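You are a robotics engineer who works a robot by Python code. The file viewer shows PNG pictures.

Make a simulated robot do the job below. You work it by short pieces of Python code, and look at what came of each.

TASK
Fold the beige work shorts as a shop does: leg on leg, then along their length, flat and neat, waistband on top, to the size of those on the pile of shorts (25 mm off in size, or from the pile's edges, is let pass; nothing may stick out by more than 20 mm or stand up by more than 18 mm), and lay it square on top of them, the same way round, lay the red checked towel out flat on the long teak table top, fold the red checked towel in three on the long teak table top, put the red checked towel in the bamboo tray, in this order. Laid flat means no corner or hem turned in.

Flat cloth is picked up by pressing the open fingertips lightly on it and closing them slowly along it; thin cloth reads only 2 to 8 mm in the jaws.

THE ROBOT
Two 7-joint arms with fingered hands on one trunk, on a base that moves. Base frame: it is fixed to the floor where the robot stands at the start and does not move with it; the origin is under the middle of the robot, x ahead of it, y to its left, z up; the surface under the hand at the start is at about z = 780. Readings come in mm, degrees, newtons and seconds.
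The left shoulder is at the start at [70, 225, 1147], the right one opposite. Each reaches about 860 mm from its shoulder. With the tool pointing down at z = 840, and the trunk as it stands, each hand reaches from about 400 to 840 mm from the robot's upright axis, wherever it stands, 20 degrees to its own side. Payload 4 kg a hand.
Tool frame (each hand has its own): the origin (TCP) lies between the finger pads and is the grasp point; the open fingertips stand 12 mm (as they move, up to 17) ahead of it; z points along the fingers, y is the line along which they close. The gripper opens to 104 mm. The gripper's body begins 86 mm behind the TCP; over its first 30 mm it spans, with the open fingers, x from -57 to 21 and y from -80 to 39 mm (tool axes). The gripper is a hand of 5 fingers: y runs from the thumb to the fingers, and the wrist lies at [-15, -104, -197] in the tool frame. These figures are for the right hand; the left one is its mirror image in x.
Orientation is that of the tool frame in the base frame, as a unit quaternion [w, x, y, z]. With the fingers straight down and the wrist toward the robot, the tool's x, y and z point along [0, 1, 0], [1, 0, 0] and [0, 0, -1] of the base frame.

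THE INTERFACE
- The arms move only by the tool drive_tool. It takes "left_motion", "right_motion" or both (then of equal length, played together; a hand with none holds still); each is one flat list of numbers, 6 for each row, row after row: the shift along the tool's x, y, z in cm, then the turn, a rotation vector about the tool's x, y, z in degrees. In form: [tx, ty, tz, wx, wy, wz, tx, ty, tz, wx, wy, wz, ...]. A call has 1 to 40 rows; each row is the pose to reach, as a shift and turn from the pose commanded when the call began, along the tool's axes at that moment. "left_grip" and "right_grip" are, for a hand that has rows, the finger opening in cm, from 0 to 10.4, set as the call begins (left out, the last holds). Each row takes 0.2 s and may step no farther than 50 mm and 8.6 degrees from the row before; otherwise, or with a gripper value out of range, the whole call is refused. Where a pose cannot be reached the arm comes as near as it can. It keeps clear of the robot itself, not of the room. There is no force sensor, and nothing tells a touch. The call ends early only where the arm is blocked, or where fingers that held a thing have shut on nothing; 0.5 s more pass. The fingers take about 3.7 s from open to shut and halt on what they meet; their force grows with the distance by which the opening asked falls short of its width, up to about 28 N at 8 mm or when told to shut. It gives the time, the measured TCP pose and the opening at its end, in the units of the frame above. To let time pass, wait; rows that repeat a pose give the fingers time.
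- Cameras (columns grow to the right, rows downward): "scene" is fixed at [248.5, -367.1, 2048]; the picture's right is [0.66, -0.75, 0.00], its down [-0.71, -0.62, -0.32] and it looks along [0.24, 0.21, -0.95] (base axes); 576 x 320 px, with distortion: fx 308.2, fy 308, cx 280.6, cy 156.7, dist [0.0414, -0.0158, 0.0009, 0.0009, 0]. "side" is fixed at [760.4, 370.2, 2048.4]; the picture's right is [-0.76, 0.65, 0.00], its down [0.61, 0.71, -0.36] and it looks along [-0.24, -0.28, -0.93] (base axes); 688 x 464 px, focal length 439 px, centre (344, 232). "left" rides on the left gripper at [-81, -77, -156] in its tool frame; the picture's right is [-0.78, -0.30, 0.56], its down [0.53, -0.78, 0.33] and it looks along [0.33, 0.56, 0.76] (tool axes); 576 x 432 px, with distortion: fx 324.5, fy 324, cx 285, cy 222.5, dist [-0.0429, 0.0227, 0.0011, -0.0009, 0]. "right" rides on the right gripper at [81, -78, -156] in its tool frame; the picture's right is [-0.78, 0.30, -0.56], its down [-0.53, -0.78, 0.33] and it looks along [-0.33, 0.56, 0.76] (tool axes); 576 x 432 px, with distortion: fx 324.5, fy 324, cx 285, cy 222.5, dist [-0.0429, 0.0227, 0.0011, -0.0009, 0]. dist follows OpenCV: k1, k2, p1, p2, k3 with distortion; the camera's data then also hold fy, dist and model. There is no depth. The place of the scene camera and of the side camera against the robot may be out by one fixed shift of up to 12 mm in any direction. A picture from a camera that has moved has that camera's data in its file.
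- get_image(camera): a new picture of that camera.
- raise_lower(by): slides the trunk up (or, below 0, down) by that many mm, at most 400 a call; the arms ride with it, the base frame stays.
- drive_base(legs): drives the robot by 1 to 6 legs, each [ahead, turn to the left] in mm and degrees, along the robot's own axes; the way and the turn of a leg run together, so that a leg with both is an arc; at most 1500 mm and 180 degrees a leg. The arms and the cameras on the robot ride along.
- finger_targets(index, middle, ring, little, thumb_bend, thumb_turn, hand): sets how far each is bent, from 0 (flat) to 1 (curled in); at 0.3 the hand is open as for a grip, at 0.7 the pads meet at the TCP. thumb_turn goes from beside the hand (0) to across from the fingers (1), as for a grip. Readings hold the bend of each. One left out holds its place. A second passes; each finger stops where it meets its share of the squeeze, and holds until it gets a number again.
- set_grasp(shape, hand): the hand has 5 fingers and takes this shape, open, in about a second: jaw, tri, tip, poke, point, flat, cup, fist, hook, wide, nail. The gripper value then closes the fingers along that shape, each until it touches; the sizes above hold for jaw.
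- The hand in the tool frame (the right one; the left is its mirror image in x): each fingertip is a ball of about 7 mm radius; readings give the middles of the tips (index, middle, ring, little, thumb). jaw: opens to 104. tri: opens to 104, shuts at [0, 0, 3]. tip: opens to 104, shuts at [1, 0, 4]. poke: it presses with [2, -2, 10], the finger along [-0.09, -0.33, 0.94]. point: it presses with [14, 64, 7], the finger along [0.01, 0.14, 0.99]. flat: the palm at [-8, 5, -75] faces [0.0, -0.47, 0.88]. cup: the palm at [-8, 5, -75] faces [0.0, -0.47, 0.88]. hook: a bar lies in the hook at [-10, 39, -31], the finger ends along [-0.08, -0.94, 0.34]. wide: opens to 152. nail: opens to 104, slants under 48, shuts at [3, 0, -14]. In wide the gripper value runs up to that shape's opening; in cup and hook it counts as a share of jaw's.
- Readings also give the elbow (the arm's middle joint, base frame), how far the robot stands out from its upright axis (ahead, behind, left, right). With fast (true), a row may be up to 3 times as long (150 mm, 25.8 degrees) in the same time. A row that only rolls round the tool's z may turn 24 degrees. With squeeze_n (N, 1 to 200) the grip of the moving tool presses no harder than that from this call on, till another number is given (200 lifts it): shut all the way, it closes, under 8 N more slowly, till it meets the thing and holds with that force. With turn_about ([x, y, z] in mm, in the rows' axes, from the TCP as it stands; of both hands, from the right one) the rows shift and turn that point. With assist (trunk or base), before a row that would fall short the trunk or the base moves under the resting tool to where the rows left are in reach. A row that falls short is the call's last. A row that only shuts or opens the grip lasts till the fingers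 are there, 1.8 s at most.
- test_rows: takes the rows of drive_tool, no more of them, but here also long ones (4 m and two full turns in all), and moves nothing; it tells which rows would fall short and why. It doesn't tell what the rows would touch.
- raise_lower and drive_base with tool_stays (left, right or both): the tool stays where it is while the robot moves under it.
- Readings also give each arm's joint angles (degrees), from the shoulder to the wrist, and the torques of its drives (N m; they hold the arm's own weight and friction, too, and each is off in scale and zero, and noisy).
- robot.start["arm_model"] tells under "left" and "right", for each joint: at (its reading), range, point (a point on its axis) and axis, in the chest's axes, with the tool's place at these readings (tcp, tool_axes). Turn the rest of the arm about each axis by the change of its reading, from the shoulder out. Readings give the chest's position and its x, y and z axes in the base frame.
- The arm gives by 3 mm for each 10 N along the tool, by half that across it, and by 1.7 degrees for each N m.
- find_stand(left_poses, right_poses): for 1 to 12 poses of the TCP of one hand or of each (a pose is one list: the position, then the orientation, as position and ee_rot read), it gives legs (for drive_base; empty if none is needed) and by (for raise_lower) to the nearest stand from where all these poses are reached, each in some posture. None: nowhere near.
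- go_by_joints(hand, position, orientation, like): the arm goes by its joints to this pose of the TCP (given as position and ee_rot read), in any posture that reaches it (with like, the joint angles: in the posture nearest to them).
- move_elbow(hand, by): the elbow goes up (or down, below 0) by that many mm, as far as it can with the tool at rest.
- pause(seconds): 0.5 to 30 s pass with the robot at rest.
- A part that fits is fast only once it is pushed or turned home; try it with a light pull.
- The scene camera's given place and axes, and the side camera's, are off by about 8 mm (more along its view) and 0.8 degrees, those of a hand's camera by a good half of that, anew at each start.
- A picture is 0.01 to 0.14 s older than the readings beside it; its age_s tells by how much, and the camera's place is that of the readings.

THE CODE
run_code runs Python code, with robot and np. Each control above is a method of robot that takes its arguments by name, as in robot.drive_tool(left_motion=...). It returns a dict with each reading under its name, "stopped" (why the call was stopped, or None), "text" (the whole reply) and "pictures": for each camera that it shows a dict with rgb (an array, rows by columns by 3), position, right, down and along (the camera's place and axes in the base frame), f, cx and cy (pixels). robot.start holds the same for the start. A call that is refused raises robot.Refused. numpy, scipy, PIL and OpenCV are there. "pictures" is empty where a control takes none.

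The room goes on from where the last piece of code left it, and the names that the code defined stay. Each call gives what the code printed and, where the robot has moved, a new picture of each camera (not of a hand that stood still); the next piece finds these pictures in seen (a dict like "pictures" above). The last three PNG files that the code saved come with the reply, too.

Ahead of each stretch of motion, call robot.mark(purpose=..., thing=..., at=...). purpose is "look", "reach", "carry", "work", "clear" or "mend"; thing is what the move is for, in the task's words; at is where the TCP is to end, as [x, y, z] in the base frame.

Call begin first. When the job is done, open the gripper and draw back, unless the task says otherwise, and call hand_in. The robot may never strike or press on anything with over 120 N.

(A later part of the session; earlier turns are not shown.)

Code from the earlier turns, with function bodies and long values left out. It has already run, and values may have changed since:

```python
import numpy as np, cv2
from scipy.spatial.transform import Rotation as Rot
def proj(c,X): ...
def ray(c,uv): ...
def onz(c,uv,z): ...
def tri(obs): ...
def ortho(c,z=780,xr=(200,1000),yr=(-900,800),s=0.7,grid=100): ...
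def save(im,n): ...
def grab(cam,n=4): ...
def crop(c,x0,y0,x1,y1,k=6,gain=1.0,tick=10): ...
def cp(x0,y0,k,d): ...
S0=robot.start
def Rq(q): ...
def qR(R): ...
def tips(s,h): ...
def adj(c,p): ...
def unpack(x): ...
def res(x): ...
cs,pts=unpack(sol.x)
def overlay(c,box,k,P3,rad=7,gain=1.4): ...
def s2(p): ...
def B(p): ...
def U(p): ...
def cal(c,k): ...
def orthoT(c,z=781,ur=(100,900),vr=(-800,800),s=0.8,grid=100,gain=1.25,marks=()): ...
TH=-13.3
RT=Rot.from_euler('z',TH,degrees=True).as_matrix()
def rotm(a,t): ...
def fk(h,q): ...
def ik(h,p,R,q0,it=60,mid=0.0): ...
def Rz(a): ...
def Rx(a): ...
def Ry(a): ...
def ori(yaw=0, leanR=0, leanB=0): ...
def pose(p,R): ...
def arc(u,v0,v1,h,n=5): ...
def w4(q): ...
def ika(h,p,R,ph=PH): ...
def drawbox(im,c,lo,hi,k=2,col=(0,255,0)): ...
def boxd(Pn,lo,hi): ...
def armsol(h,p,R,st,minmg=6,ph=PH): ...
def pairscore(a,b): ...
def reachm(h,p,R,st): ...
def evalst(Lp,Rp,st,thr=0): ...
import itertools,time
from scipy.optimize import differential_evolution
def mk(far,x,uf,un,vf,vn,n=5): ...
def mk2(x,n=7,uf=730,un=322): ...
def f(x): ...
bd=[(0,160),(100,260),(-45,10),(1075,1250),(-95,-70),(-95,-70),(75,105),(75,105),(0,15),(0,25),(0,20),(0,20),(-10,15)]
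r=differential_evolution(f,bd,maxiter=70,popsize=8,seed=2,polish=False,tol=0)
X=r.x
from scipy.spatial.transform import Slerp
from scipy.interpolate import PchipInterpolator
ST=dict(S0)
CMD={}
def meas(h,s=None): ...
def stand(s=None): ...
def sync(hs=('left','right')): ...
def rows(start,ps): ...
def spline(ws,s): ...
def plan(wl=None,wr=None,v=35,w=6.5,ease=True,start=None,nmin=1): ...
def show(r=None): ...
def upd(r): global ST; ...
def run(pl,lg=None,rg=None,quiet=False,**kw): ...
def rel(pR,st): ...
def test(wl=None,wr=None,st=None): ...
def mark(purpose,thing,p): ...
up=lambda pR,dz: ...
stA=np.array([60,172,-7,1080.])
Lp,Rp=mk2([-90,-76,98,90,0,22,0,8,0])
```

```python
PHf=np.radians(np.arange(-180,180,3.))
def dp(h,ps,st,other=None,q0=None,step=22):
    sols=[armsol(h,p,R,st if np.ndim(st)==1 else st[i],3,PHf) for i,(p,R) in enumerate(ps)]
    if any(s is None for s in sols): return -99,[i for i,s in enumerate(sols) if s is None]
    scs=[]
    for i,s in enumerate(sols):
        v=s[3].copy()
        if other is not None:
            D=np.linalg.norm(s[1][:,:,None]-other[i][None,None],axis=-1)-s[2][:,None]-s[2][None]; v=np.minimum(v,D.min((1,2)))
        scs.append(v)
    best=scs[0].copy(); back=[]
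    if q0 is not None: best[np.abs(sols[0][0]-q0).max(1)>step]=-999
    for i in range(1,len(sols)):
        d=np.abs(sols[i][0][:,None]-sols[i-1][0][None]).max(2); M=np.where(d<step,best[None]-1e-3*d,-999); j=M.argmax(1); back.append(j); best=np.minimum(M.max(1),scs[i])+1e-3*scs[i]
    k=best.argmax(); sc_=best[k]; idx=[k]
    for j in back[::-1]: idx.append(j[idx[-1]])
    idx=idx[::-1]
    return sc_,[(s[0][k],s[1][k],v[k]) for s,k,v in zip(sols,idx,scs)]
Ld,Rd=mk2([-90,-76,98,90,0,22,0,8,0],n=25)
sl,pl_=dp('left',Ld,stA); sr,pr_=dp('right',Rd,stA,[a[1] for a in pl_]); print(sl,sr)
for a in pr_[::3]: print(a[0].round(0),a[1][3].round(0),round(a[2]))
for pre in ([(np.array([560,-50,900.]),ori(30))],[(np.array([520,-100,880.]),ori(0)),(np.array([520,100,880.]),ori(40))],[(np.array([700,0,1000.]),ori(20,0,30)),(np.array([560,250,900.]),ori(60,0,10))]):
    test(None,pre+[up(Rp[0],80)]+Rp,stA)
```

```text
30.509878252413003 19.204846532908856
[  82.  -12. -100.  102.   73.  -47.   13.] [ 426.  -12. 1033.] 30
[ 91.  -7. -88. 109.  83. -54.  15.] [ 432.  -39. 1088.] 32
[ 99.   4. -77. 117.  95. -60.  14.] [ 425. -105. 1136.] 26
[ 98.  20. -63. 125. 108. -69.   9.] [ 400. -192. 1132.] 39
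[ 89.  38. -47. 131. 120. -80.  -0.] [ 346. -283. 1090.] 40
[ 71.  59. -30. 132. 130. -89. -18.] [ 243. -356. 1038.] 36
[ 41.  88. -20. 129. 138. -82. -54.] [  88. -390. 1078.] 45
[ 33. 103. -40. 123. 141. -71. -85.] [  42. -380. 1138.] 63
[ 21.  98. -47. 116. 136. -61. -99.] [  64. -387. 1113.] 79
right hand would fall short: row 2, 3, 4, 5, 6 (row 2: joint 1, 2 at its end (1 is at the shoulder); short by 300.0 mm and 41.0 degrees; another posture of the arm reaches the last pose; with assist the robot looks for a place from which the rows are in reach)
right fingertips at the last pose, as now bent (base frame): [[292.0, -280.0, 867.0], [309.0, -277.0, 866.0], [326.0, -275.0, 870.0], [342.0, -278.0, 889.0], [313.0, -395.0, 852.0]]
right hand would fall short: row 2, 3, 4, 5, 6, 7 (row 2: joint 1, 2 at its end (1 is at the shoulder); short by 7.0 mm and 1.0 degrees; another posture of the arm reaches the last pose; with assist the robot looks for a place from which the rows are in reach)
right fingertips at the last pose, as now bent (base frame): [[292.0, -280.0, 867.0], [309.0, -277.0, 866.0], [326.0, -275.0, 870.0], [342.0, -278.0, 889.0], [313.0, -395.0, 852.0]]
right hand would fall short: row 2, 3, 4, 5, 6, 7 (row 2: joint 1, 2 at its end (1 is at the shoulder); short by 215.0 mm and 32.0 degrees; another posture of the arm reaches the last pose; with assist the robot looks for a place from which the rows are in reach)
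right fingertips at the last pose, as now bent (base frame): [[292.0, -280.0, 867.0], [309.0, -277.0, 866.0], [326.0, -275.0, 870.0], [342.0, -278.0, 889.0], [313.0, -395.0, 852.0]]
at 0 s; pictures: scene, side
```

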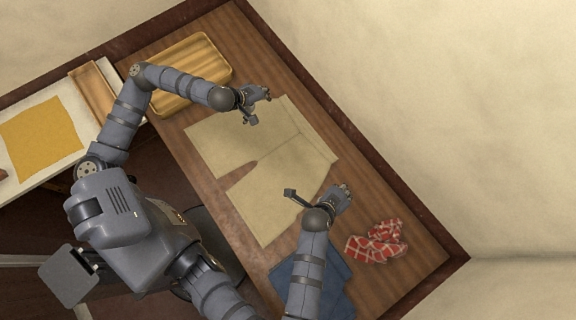

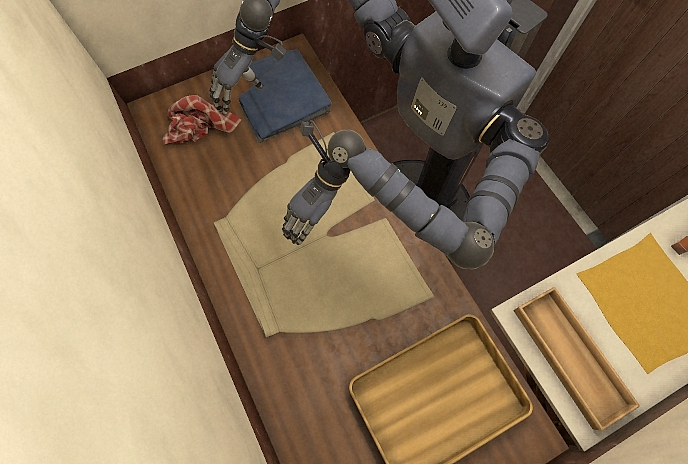

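```python
def legs_to(st,back=False):
    now=stand(); d=np.array(st[:2])-now[:2]; a=np.degrees(np.arctan2(d[1],d[0])); L=np.linalg.norm(d)
    wrap=lambda x:(x+180)%360-180
    if back: a+=180; L=-L
    return [[0,float(wrap(a-now[2]))],[float(L),0],[0,float(wrap(st[2]-a))]]
lg=legs_to(stA); print(lg)
mark('reach','beige work shorts',[730,272,860])
upd(robot.drive_base(legs=lg)); sync(); show()
upd(robot.raise_lower(by=float(1080-stand()[3]))); sync(); show()
print(ST['text'])
```

```text
[[0, 57.539286064752275], [182.14165652456353, 0], [0, -77.83928606475227]]
t 7.4 stopped None stand [  63.9  169.5   -7.4 1147.3]
  left [ 620.   122.1 1109.8] err [0. 0. 0.] 0.0 gap 103.7 elbow [ 480.  444. 1213.] q [101.  21. -76.  97.  67. -97.  71.]
  right [ 484.5 -240.9 1094.5] err [0. 0. 0.] 0.0 gap 103.7 elbow [  86. -340. 1326.] q [  1. 122.   8. 119. 100. -50.  38.]
t 8.8 stopped None stand [  63.4  169.2   -7.4 1080.8]
  left [ 619.2  122.2 1043.7] err [0. 0. 0.] 0.0 gap 103.7 elbow [ 480.  444. 1146.] q [101.  21. -76.  97.  67. -97.  71.]
  right [ 484.5 -241.3 1028.5] err [0. 0. 0.] 0.0 gap 103.7 elbow [  87. -340. 1259.] q [  1. 122.   8. 119. 100. -50.  38.]
time: 8.8
left_position: [630.7, -23.5, 1043.7]
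left_ee_rot: [0.0, 0.823, 0.569, 0.0]
left_finger_gap: 103.7
left_shape: jaw
left_bend: [0.3, 0.3, 0.3, 0.3, 0.3, 0.97]
left_fingertips: [[-5.6, 58.6, 2.7], [11.0, 58.5, 3.5], [28.3, 59.6, -0.3], [43.3, 57.0, -18.9], [0.2, -58.8, 2.1]]
left_joint angles: [101.2, 21.2, -75.5, 97.0, 66.6, -97.0, 71.3]
left_joint torques: [15.82, 0.14, 9.26, -0.26, -0.86, 0.26, 0.05]
left_elbow: [569.0, 322.0, 1146.0]
right_position: [416.0, -346.3, 1028.5]
right_ee_rot: [0.001, 0.823, 0.569, -0.001]
right_finger_gap: 103.7
right_shape: jaw
right_bend: [0.3, 0.3, 0.3, 0.3, 0.3, 0.97]
right_fingertips: [[6.2, 58.2, 3.4], [-11.2, 58.7, 3.6], [-28.2, 58.7, 0.1], [-43.0, 57.3, -19.1], [0.1, -59.5, 1.6]]
right_joint angles: [0.6, 122.3, 8.3, 119.2, 100.2, -50.5, 38.4]
right_joint torques: [5.42, 14.56, 6.04, -4.31, -0.54, 0.82, 0.08]
right_elbow: [6.0, -351.0, 1259.0]
trunk travel left (down, up): [-575.0, 365.0]
robot x, y, heading: [97.5, 146.6, -20.8]
stands out: [630.0, 270.0, 390.0, 580.0]
chest position: [100.6, 150.1, 1080.8]
chest axes: [[0.9357, -0.3529, 0.0002], [0.3529, 0.9357, 0.0], [-0.0002, 0.0, 1.0]]
at 9 s; pictures: scene, right, left, side
```

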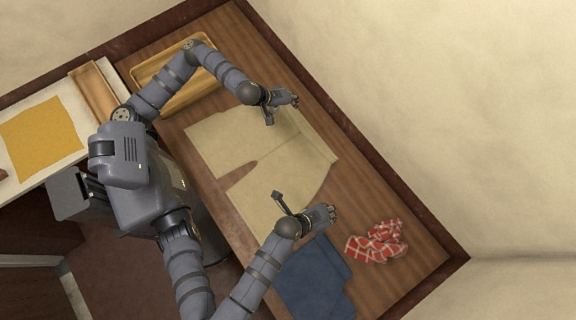

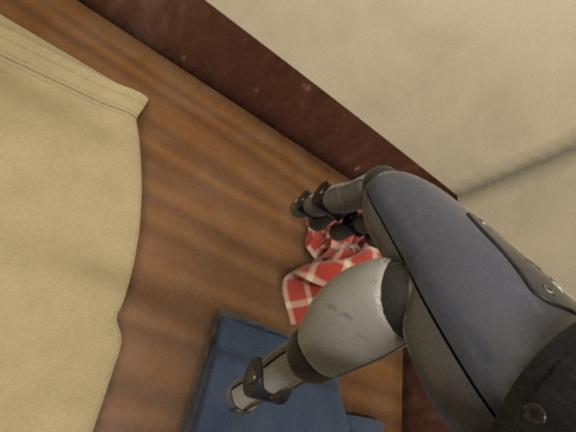

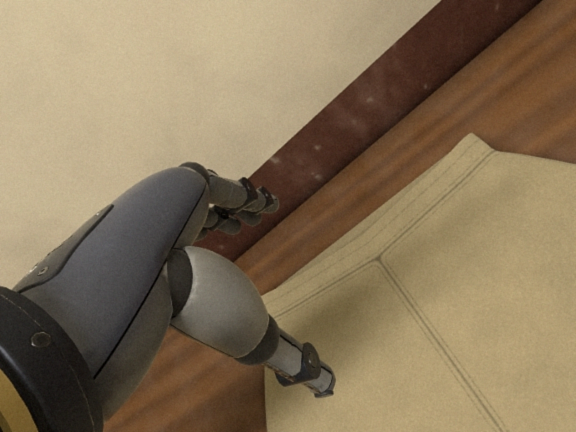

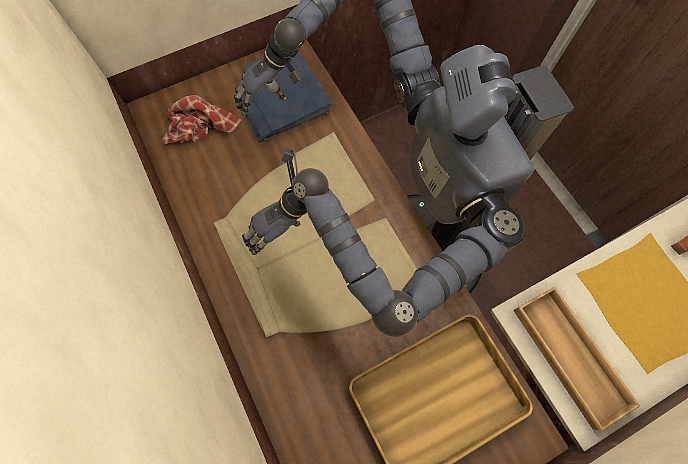

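```python
def pics(names=('side','scene','left','right'),n=3): return {k:cal(grab(k,n),k) for k in names}
Ca=pics()
mark('reach','beige work shorts',[735,270,835])
run(plan(wl=[(np.array([715,255,920.]),ori(-72)),(np.array([735,270,835.]),ori(-90))]),lg=44)
print(ST['left_fingertips'],ST['left_joint torques'])
pR=(np.array([314,388,880.]),ori(96))
a=armsol('right',*pR,stand()); i=a[3].argmax(); print(a[0][i],a[3][i])
```

```text
t 12.0 stopped None stand [  63.7  169.2   -7.4 1081. ]
  left [735.5 269.1 833.9] err [ 0.5 -0.9 -1.1] 0.4 gap 42.4 elbow [ 464.  496. 1010.] q [ 74.  30. -65.  53. 103. -78. -65.]
  right [ 484.6 -240.9 1027.2] err [ 0.1  0.4 -1.3] 0.0 gap 103.7 elbow [  87. -340. 1259.] q [  1. 122.   8. 119. 100. -50.  39.]
[[-6.0, 29.0, 3.5], [10.4, 29.1, 4.8], [27.3, 28.1, 0.1], [42.5, 31.5, -12.9], [-0.6, -30.2, 3.4]] [19.4, 0.96, 7.87, 2.9, 0.57, 0.19, -0.03]
[ 113.3  -15.8 -103.9  105.2   94.8  -29.8   20.3] 14.554869148157735
at 12 s; pictures: scene, left, side
```

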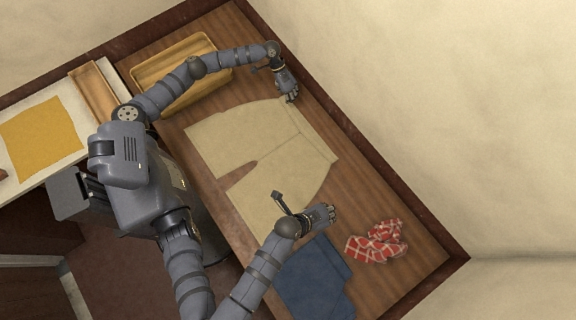

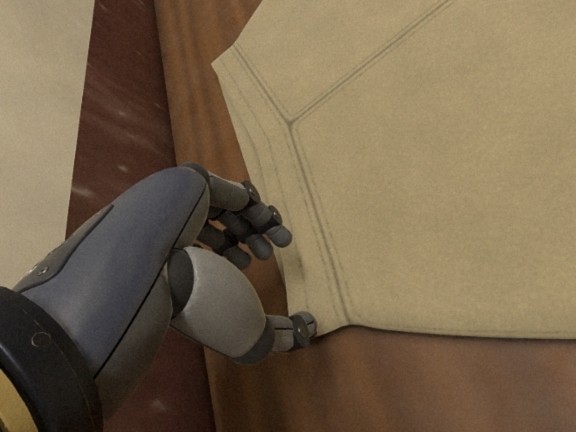

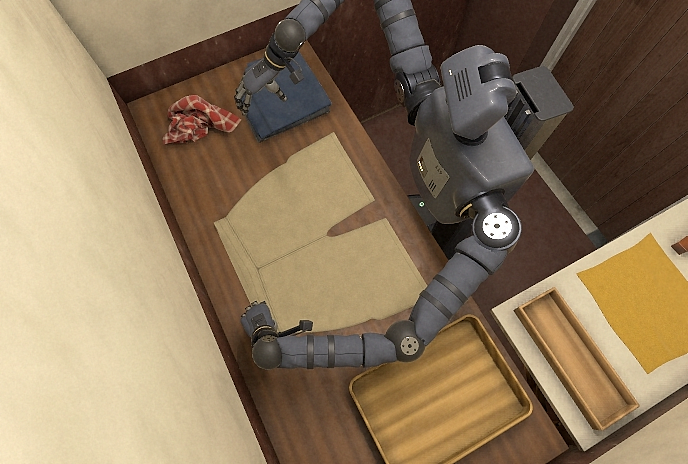

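```python
Cb=pics(('side','scene','left'))
pR=(np.array([350,300,880.]),ori(88))
a=armsol('right',*pR,stand()); k=np.where(a[0][:,0]>60)[0]; i=k[np.abs(a[0][k,0]-88).argmin()]; print(a[0][i],a[3][i],a[1][i][3])
mark('reach','beige work shorts',[314,388,835])
ps=pose(*pR)
upd(robot.go_by_joints(hand='right',position=ps[:3],orientation=ps[3:],like=[float(v) for v in a[0][i]])); sync(['right']); show()
Lp,Rp=mk2([-90,-76,96,90,0,22,0,8,0],n=9,uf=735,un=315)
test([up(Lp[0],40)]+Lp,[up(Rp[0],40)]+Rp)
```

```text
[ 89.7   3.8 -90.4 118.   75.8 -55.   23.1] 48.72805183708704 [ 431.6 -107.4 1078.8]
t 16.4 stopped None stand [  63.7  169.4   -7.4 1079.9]
  left [735.8 269.7 833.7] err [ 0.8 -0.3 -1.3] 0.5 gap 42.4 elbow [ 465.  497. 1013.] q [ 75.  31. -67.  53. 104. -78. -66.]
  right [349.9 300.3 880.2] err [0. 0. 0.] 0.0 gap 103.7 elbow [ 432. -105. 1072.] q [ 89.   4. -89. 118.  76. -57.  22.]
every row is in reach
left fingertips at the last pose, as now bent (base frame): [[692.0, -282.0, 791.0], [708.0, -281.0, 797.0], [721.0, -281.0, 806.0], [731.0, -282.0, 823.0], [697.0, -223.0, 788.0]]
right fingertips at the last pose, as now bent (base frame): [[266.0, -209.0, 797.0], [283.0, -212.0, 796.0], [300.0, -216.0, 800.0], [313.0, -224.0, 819.0], [245.0, -323.0, 781.0]]
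at 16 s; pictures: scene, right, side
```

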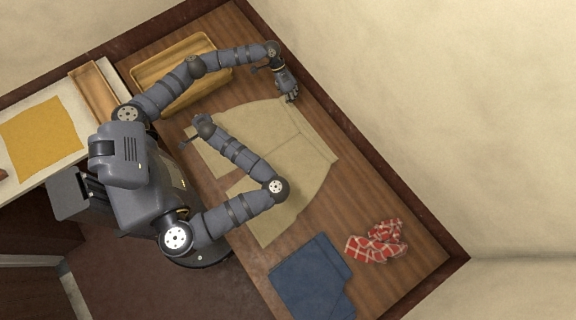

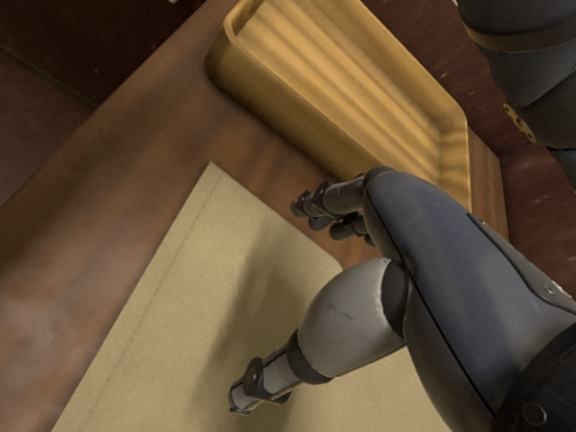

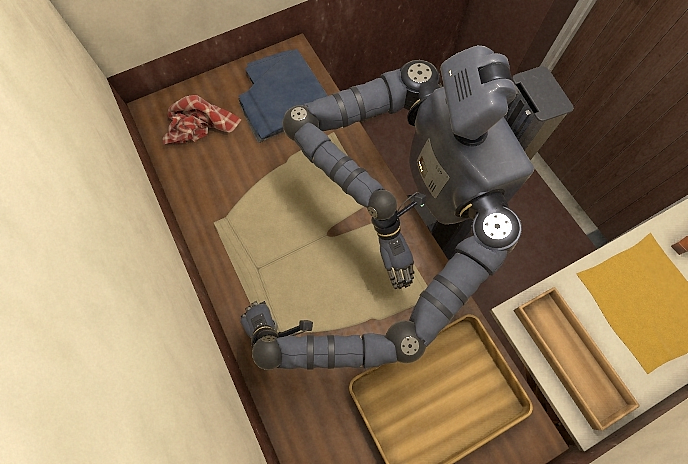

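```python
Cc=pics(('side','scene','right'),6)
def refine(c,n,win=5):
    uv=proj(c,pts[n]).astype(np.float32); return uv
tiles=[]
for nm,c,ns in (('a_l',Ca['left'],['WR','WRb','J']),('a_r',Ca['right'],['WR','WRb','Pwc']),('b_l',Cb['left'],['WR','WRb','J','WLb']),('c_r',Cc['right'],['HLo'])):
    for n in ns:
        uv=proj(c,pts[n]); x,y=int(uv[0])-20,int(uv[1])-20
        t=overlay(c,(x,y,x+40,y+40),7,[pts[n]],rad=0.5); cv2.putText(t,f'{nm} {n} {x},{y}',(30,270),0,0.5,(255,255,255),1); tiles.append(t)
tiles.append(tiles[0]*0)
save(np.vstack([np.hstack(tiles[i:i+4]) for i in (0,4,8)]),'a.png')
save(np.hstack([orthoT(c,z=803,ur=(180,560),vr=(-680,-250),s=1.5,grid=50,gain=1.6) for c in (Cc['side'],Cc['scene'])]),'c.png')
```

```text
at 16 s; pictures: a.png, c.png
```

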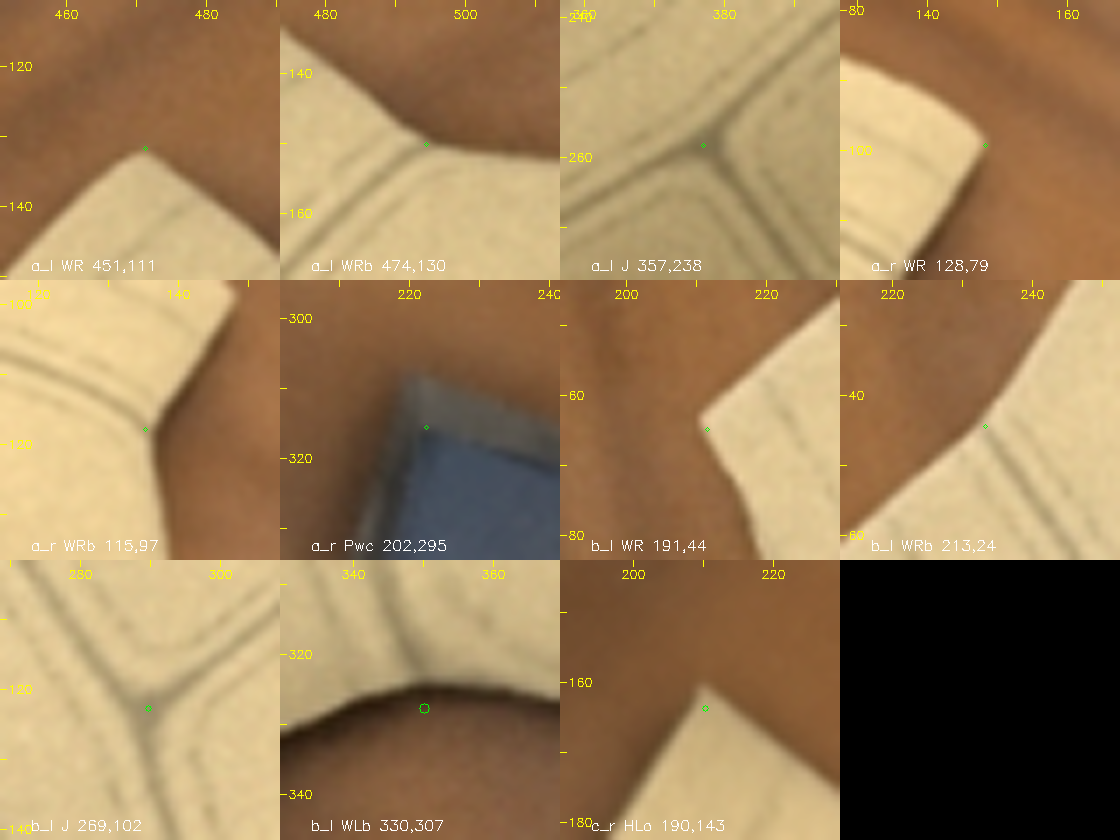

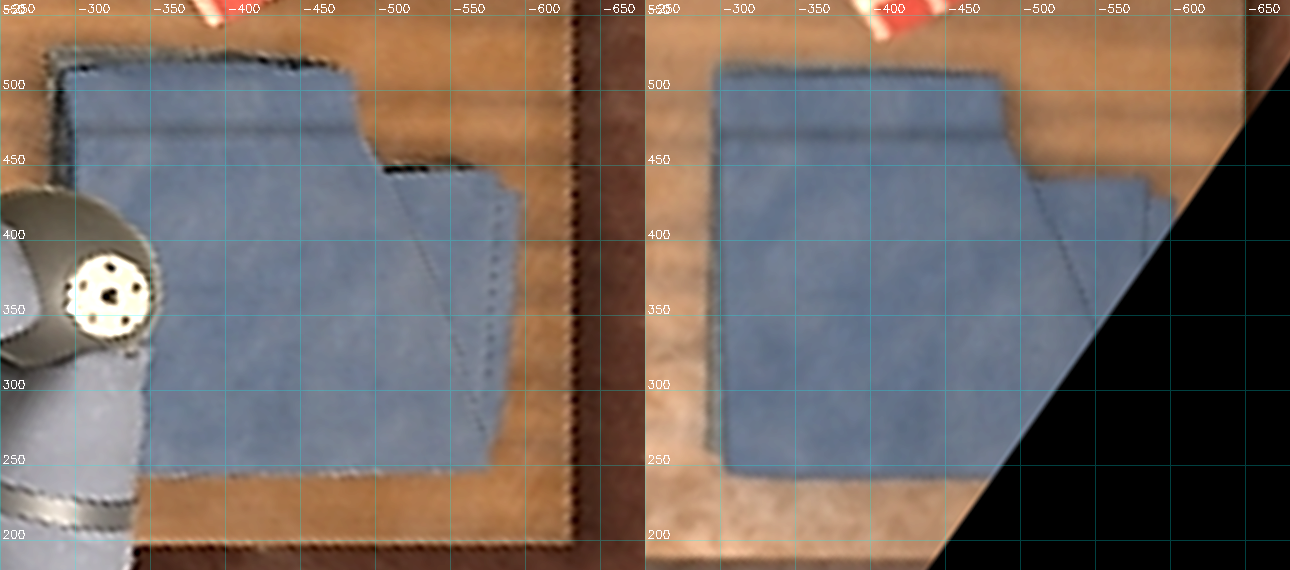

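```python
mark('reach','beige work shorts',[312,388,792])
OL,OR=ori(-90),ori(94)
run(plan(wl=[(np.array([735,270,818.]),OL),(np.array([735,270,797.]),OL)],wr=[(np.array([318,380,825.]),OR),(np.array([312,387,797.]),OR)],v=20),rg=44)
def det():
    for h in ('left','right'): print('  ',h,np.array(ST[h+'_fingertips'])[[0,1,2,4]].tolist(),ST[h+'_joint torques'])
det()
def step(dl=None,dr=None,n=2,**kw):
    pl={}
    for h,d in (('left',dl),('right',dr)):
        if d is not None: pl[h]=[(CMD[h][0]+np.array(d,float)*(i+1)/n,CMD[h][1]) for i in range(n)]
    return run(pl,**kw)
step((0,0,-5),(0,0,-5)); det()
```

```text
t 18.6 stopped None stand [  63.6  169.4   -7.4 1079.9]
  left [735.8 269.8 795.8] err [ 0.8 -0.2 -1.2] 0.5 gap 42.2 elbow [462. 493. 996.] q [ 72.  30. -67.  51. 104. -75. -69.]
  right [312.  387.5 797.6] err [0.  0.5 0.6] 0.5 gap 43.5 elbow [412. -17. 968.] q [ 70. -11. -93. 104.  61. -60.  16.]
   left [[-6.0, 29.0, 3.5], [10.4, 29.1, 4.8], [27.3, 28.1, 0.1], [-0.6, -30.2, 3.4]] [18.57, 1.14, 8.24, 3.26, 0.65, 0.17, -0.02]
   right [[5.7, 29.1, 4.0], [-10.5, 29.1, 3.6], [-26.9, 29.5, -0.3], [0.6, -30.0, 3.0]] [9.1, -4.31, 7.41, 3.71, -0.3, 0.93, 0.12]
t 19.5 stopped None stand [  62.9  169.3   -7.4 1079.8]
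  left [735.8 269.3 794.1] err [ 0.8 -0.7  2.1] 0.5 gap 42.4 elbow [462. 492. 996.] q [ 72.  29. -67.  51. 104. -75. -69.]
  right [311.7 387.7 793.6] err [-0.3  0.7  1.6] 0.5 gap 43.5 elbow [405. -16. 949.] q [ 66. -11. -91. 104.  59. -62.  14.]
   left [[-6.0, 29.0, 3.5], [10.4, 29.1, 4.8], [27.3, 28.1, 0.1], [-0.6, -30.2, 3.4]] [16.04, 0.75, 6.07, 2.04, -0.11, 0.11, -0.02]
   right [[5.7, 29.1, 4.0], [-10.5, 29.1, 3.6], [-26.9, 29.5, -0.3], [0.6, -30.0, 3.0]] [9.09, -6.62, 6.87, 4.17, -0.02, 0.61, 0.11]
at 19 s; pictures: scene, right, left, side
```

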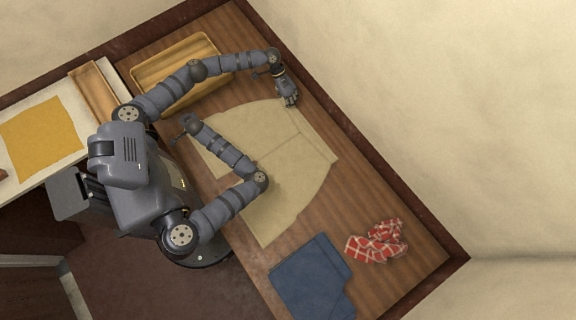

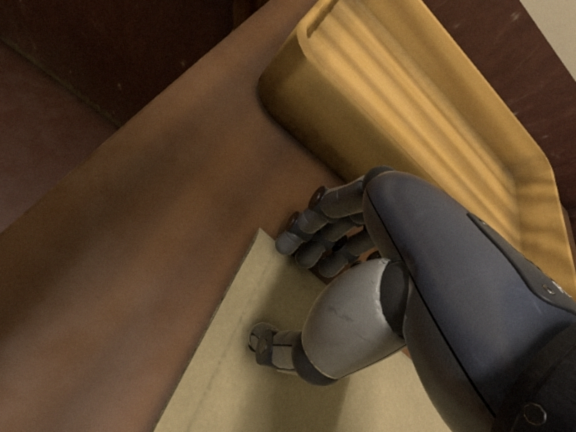

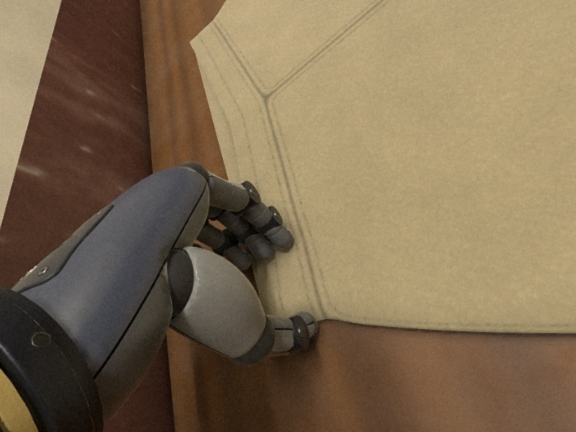

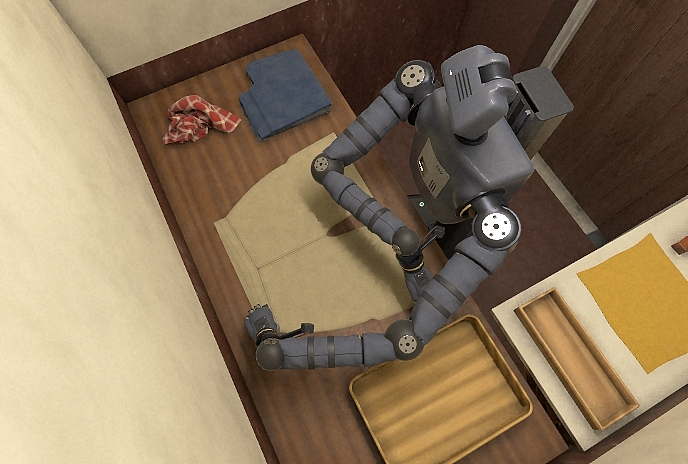

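```python
def hold(n,hs=('left','right'),**kw): return run({h:[CMD[h]]*n for h in hs},**kw)
pl={'left':[(CMD['left'][0]+[0,0,-0.5],OL)]*9,'right':[(CMD['right'][0]+[0,0,-1.5],OR)]*9}
run(pl,lg=0,rg=0); det()
def handzoom(k=3,g=1.5,names=('left','right')):
    C=pics(names,3); ims=[crop(C[n],*((150,150,380,400) if n=='left' else (190,150,420,400)),k,g) for n in names]
    save(np.hstack(ims),'h.png'); return C
handzoom();
```

```text
t 21.7 stopped None stand [  62.5  168.9   -7.3 1079.8]
  left [735.1 269.4 794.7] err [ 0.1 -0.6  3.2] 0.4 gap 4.2 elbow [462. 493. 996.] q [ 72.  30. -68.  51. 104. -75. -69.]
  right [311.6 387.5 793.1] err [-0.4  0.5  2.6] 0.4 gap 2.9 elbow [405. -16. 949.] q [ 66. -11. -91. 104.  59. -62.  14.]
   left [[-6.1, 16.2, 4.1], [11.2, 13.0, 4.7], [27.9, 0.1, -0.5], [-0.4, -6.5, 3.7]] [15.24, 0.6, 5.73, 2.22, -0.13, 0.32, -0.11]
   right [[6.9, -3.2, 2.4], [-10.7, 0.5, 2.6], [-27.6, 0.3, 0.2], [0.1, -15.0, 1.3]] [8.27, -6.03, 6.14, 3.81, -0.11, 0.86, 0.03]
at 22 s; pictures: scene, right, left, side, h.png
```

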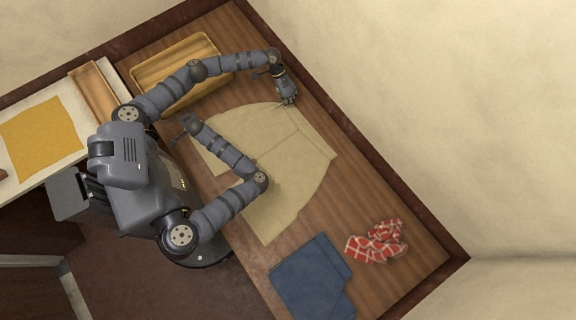

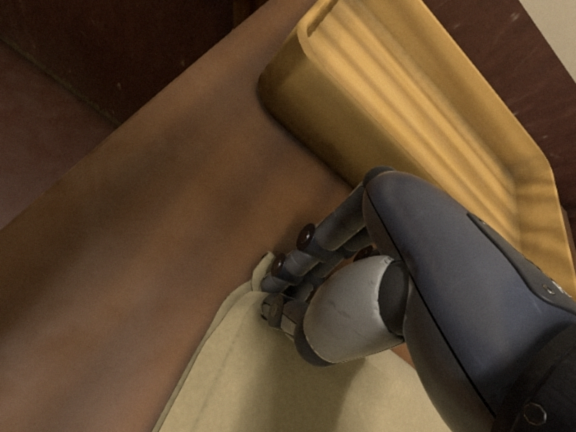

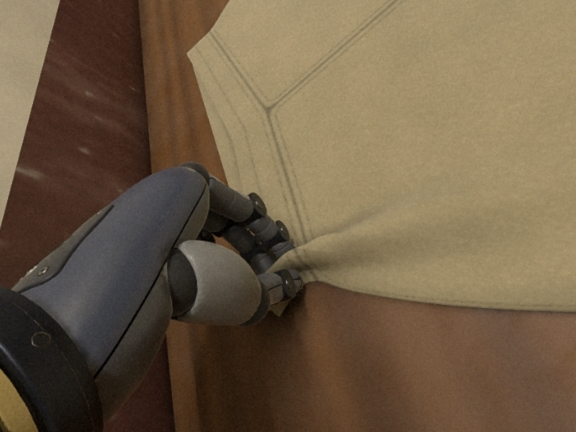

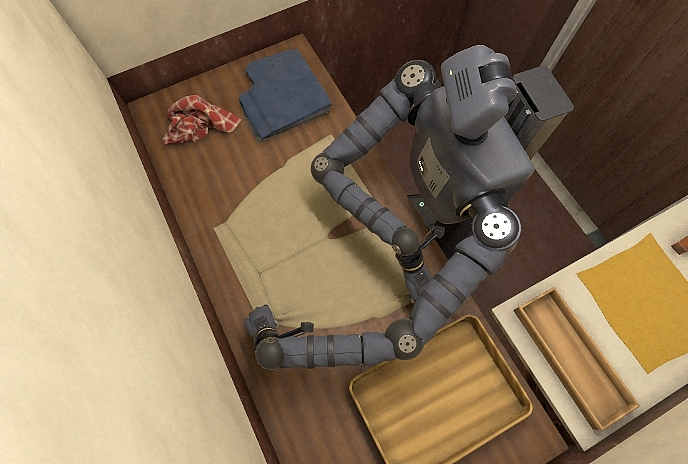

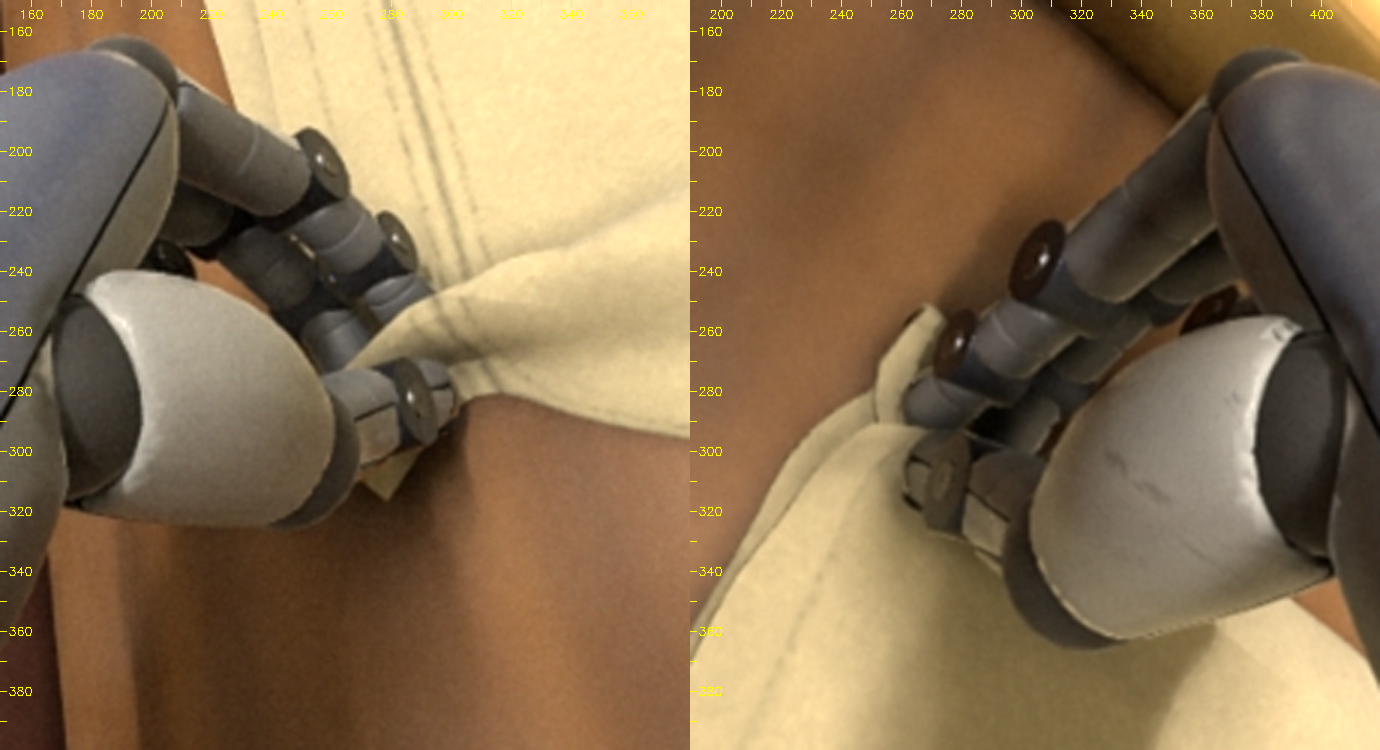

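```python
C=pics(('side','scene'))
a=orthoT(C['side'],z=782,ur=(200,860),vr=(-300,500),s=1.0,grid=50)
def foldpose(ang,cv=108):
    f=ang/180; a=np.radians(ang)
    rl=(270-cv)+8*np.sin(a)+10*f; rr=(387-cv)+6*np.sin(a)+10*f
    return ((np.array([735,cv+rl*np.cos(a),793+rl*0.97*np.sin(a)]),ori(-90+10*f,0,14*f)),
            (np.array([312,cv+rr*np.cos(a),793+rr*0.97*np.sin(a)]),ori(94-4*f,0,0)))
ws=[foldpose(a) for a in (10,20,30,40)]
mark('work','beige work shorts',foldpose(180)[0][0])
run(plan([w[0] for w in ws],[w[1] for w in ws],v=22)); det()
C=handzoom()
save(a,'a.png')
```

```text
t 24.8 stopped None stand [  63.7  169.4   -7.4 1080.7]
  left [735.7 237.6 897.4] err [ 0.7 -0.1 -1.2] 0.1 gap 4.2 elbow [ 471.  495. 1040.] q [ 81.  30. -67.  59. 102. -77. -56.]
  right [312.5 325.7 971. ] err [ 0.5 -0.6  0.3] 0.4 gap 0.0 elbow [ 417.  -77. 1185.] q [108.  -1. -86. 116.  95. -50.  22.]
   left [[-7.3, 14.3, 3.5], [11.2, 13.0, 4.7], [28.1, 7.3, 0.3], [-2.1, -3.6, 2.4]] [18.82, 0.64, 9.08, 1.83, 0.37, 0.71, -0.08]
   right [[5.8, -0.8, 2.9], [-9.4, -0.5, 2.3], [-27.2, -1.2, 1.2], [0.3, -11.8, 1.9]] [9.03, 2.65, 7.53, -2.0, -0.01, 1.0, 0.1]
at 25 s; pictures: scene, right, left, side, h.png, a.png
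```

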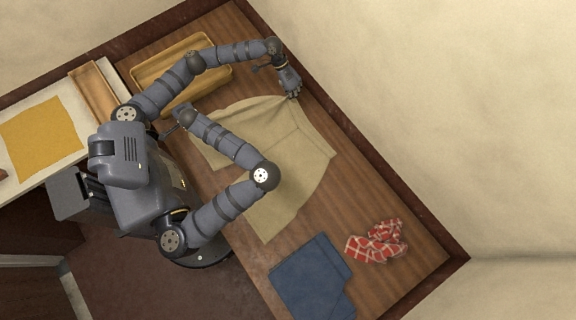

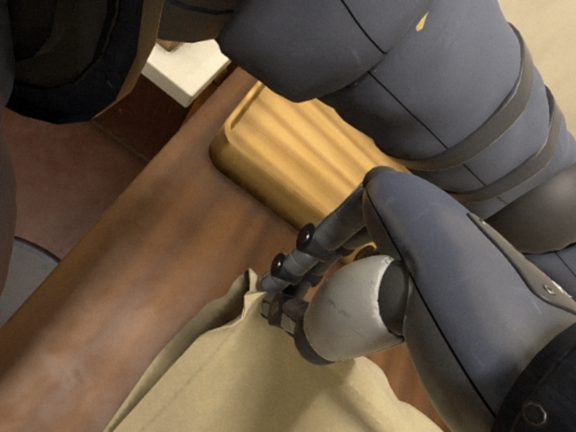

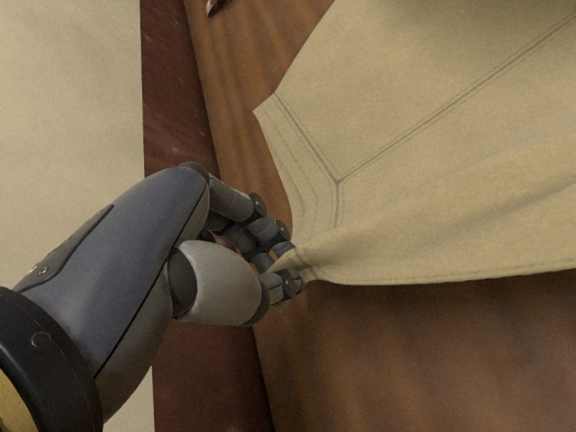

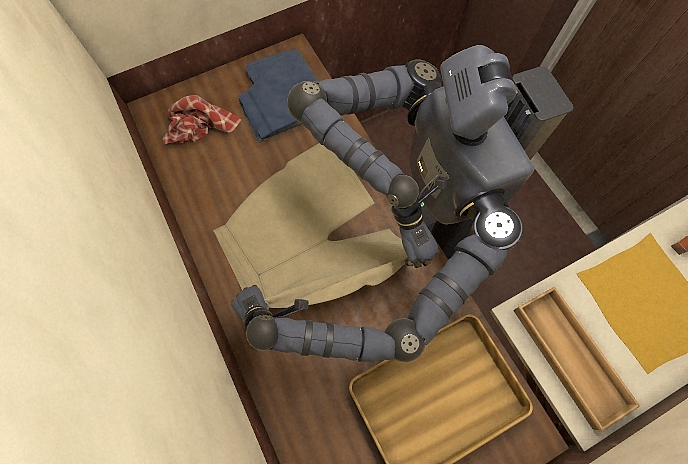

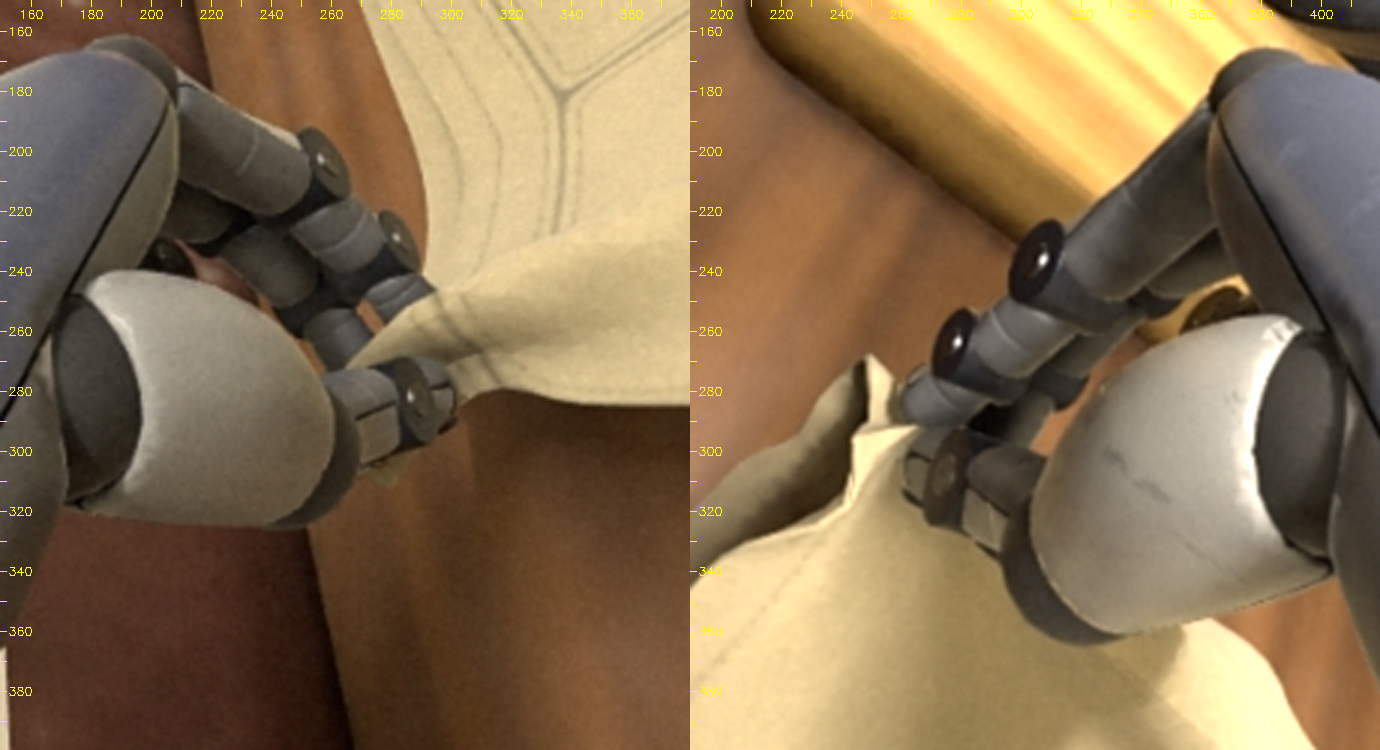

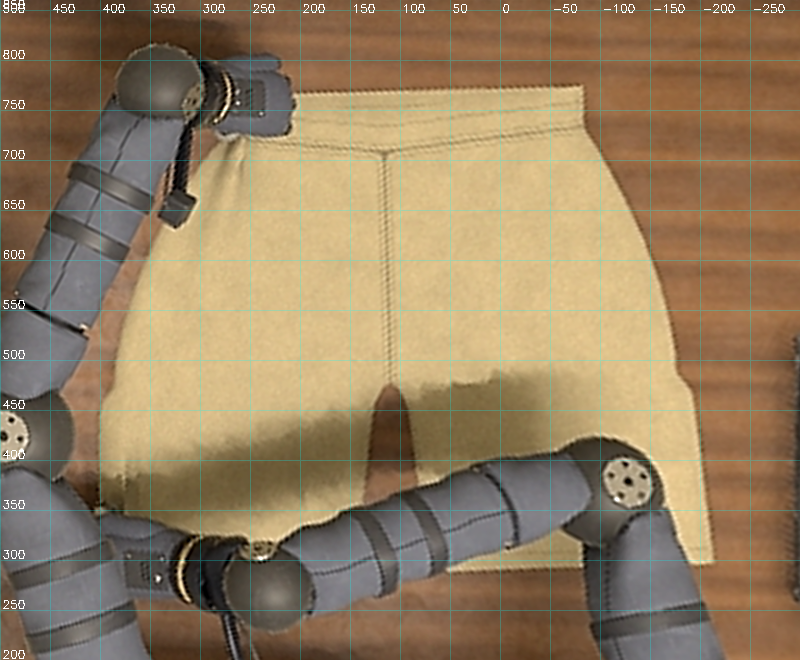

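```python
def foldpose(ang,cl=118,cr=106,rl=162,rr=285):
    f=ang/180; a=np.radians(ang)
    return ((np.array([735+6*f,cl+rl*np.cos(a),786+rl*np.sin(a)]),ori(-90+10*f,0,14*f)),
            (np.array([312+10*f,cr+rr*np.cos(a),786+rr*np.sin(a)]),ori(94-4*f,0,0)))
ws=[foldpose(a) for a in (55,70,85,100,115,130,145)]
test([w[0] for w in ws],[w[1] for w in ws])
run(plan([w[0] for w in ws],[w[1] for w in ws],v=28)); det()
C=handzoom()
save(np.hstack([orthoT(C[k],z=782,ur=(200,860),vr=(-300,350),s=1.0,grid=50) for k in ('side','scene')]) if 'side' in C else np.hstack([orthoT(c,z=782,ur=(200,860),vr=(-300,350),s=1.0,grid=50) for c in pics(('side','scene')).values()]),'a.png')
```

```text
every row is in reach
left fingertips at the last pose, as now bent (base frame): [[709.0, -200.0, 873.0], [727.0, -199.0, 876.0], [744.0, -196.0, 883.0], [755.0, -198.0, 899.0], [716.0, -182.0, 875.0]]
right fingertips at the last pose, as now bent (base frame): [[274.0, -198.0, 944.0], [289.0, -200.0, 944.0], [307.0, -205.0, 946.0], [323.0, -207.0, 959.0], [278.0, -210.0, 945.0]]
t 29.6 stopped None stand [  63.7  169.1   -7.4 1079.7]
  left [740.1 -14.8 877.3] err [ 0.2 -0.1 -1.6] 0.3 gap 4.2 elbow [ 483.  309. 1051.] q [ 84.  -2. -76.  40.  91. -57. -41.]
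  right [ 319.2 -128.2  946.6] err [-0.9 -0.8 -2.9] 0.4 gap 0.0 elbow [  73. -392. 1086.] q [ 76.  91. -62. 133. 130. -78. -56.]
   left [[-7.3, 14.3, 3.5], [11.2, 13.0, 4.7], [28.1, 7.3, 0.3], [-2.4, -1.6, 1.2]] [20.05, 0.35, 7.56, 1.85, -0.27, 1.07, -0.04]
   right [[5.8, -0.8, 2.9], [-8.7, -0.2, 4.1], [-27.2, -1.2, 1.2], [0.2, -11.2, 2.3]] [4.19, 4.22, 5.76, -0.93, 0.85, 0.0, 0.12]
at 30 s; pictures: scene, right, left, side, h.png, a.png
```

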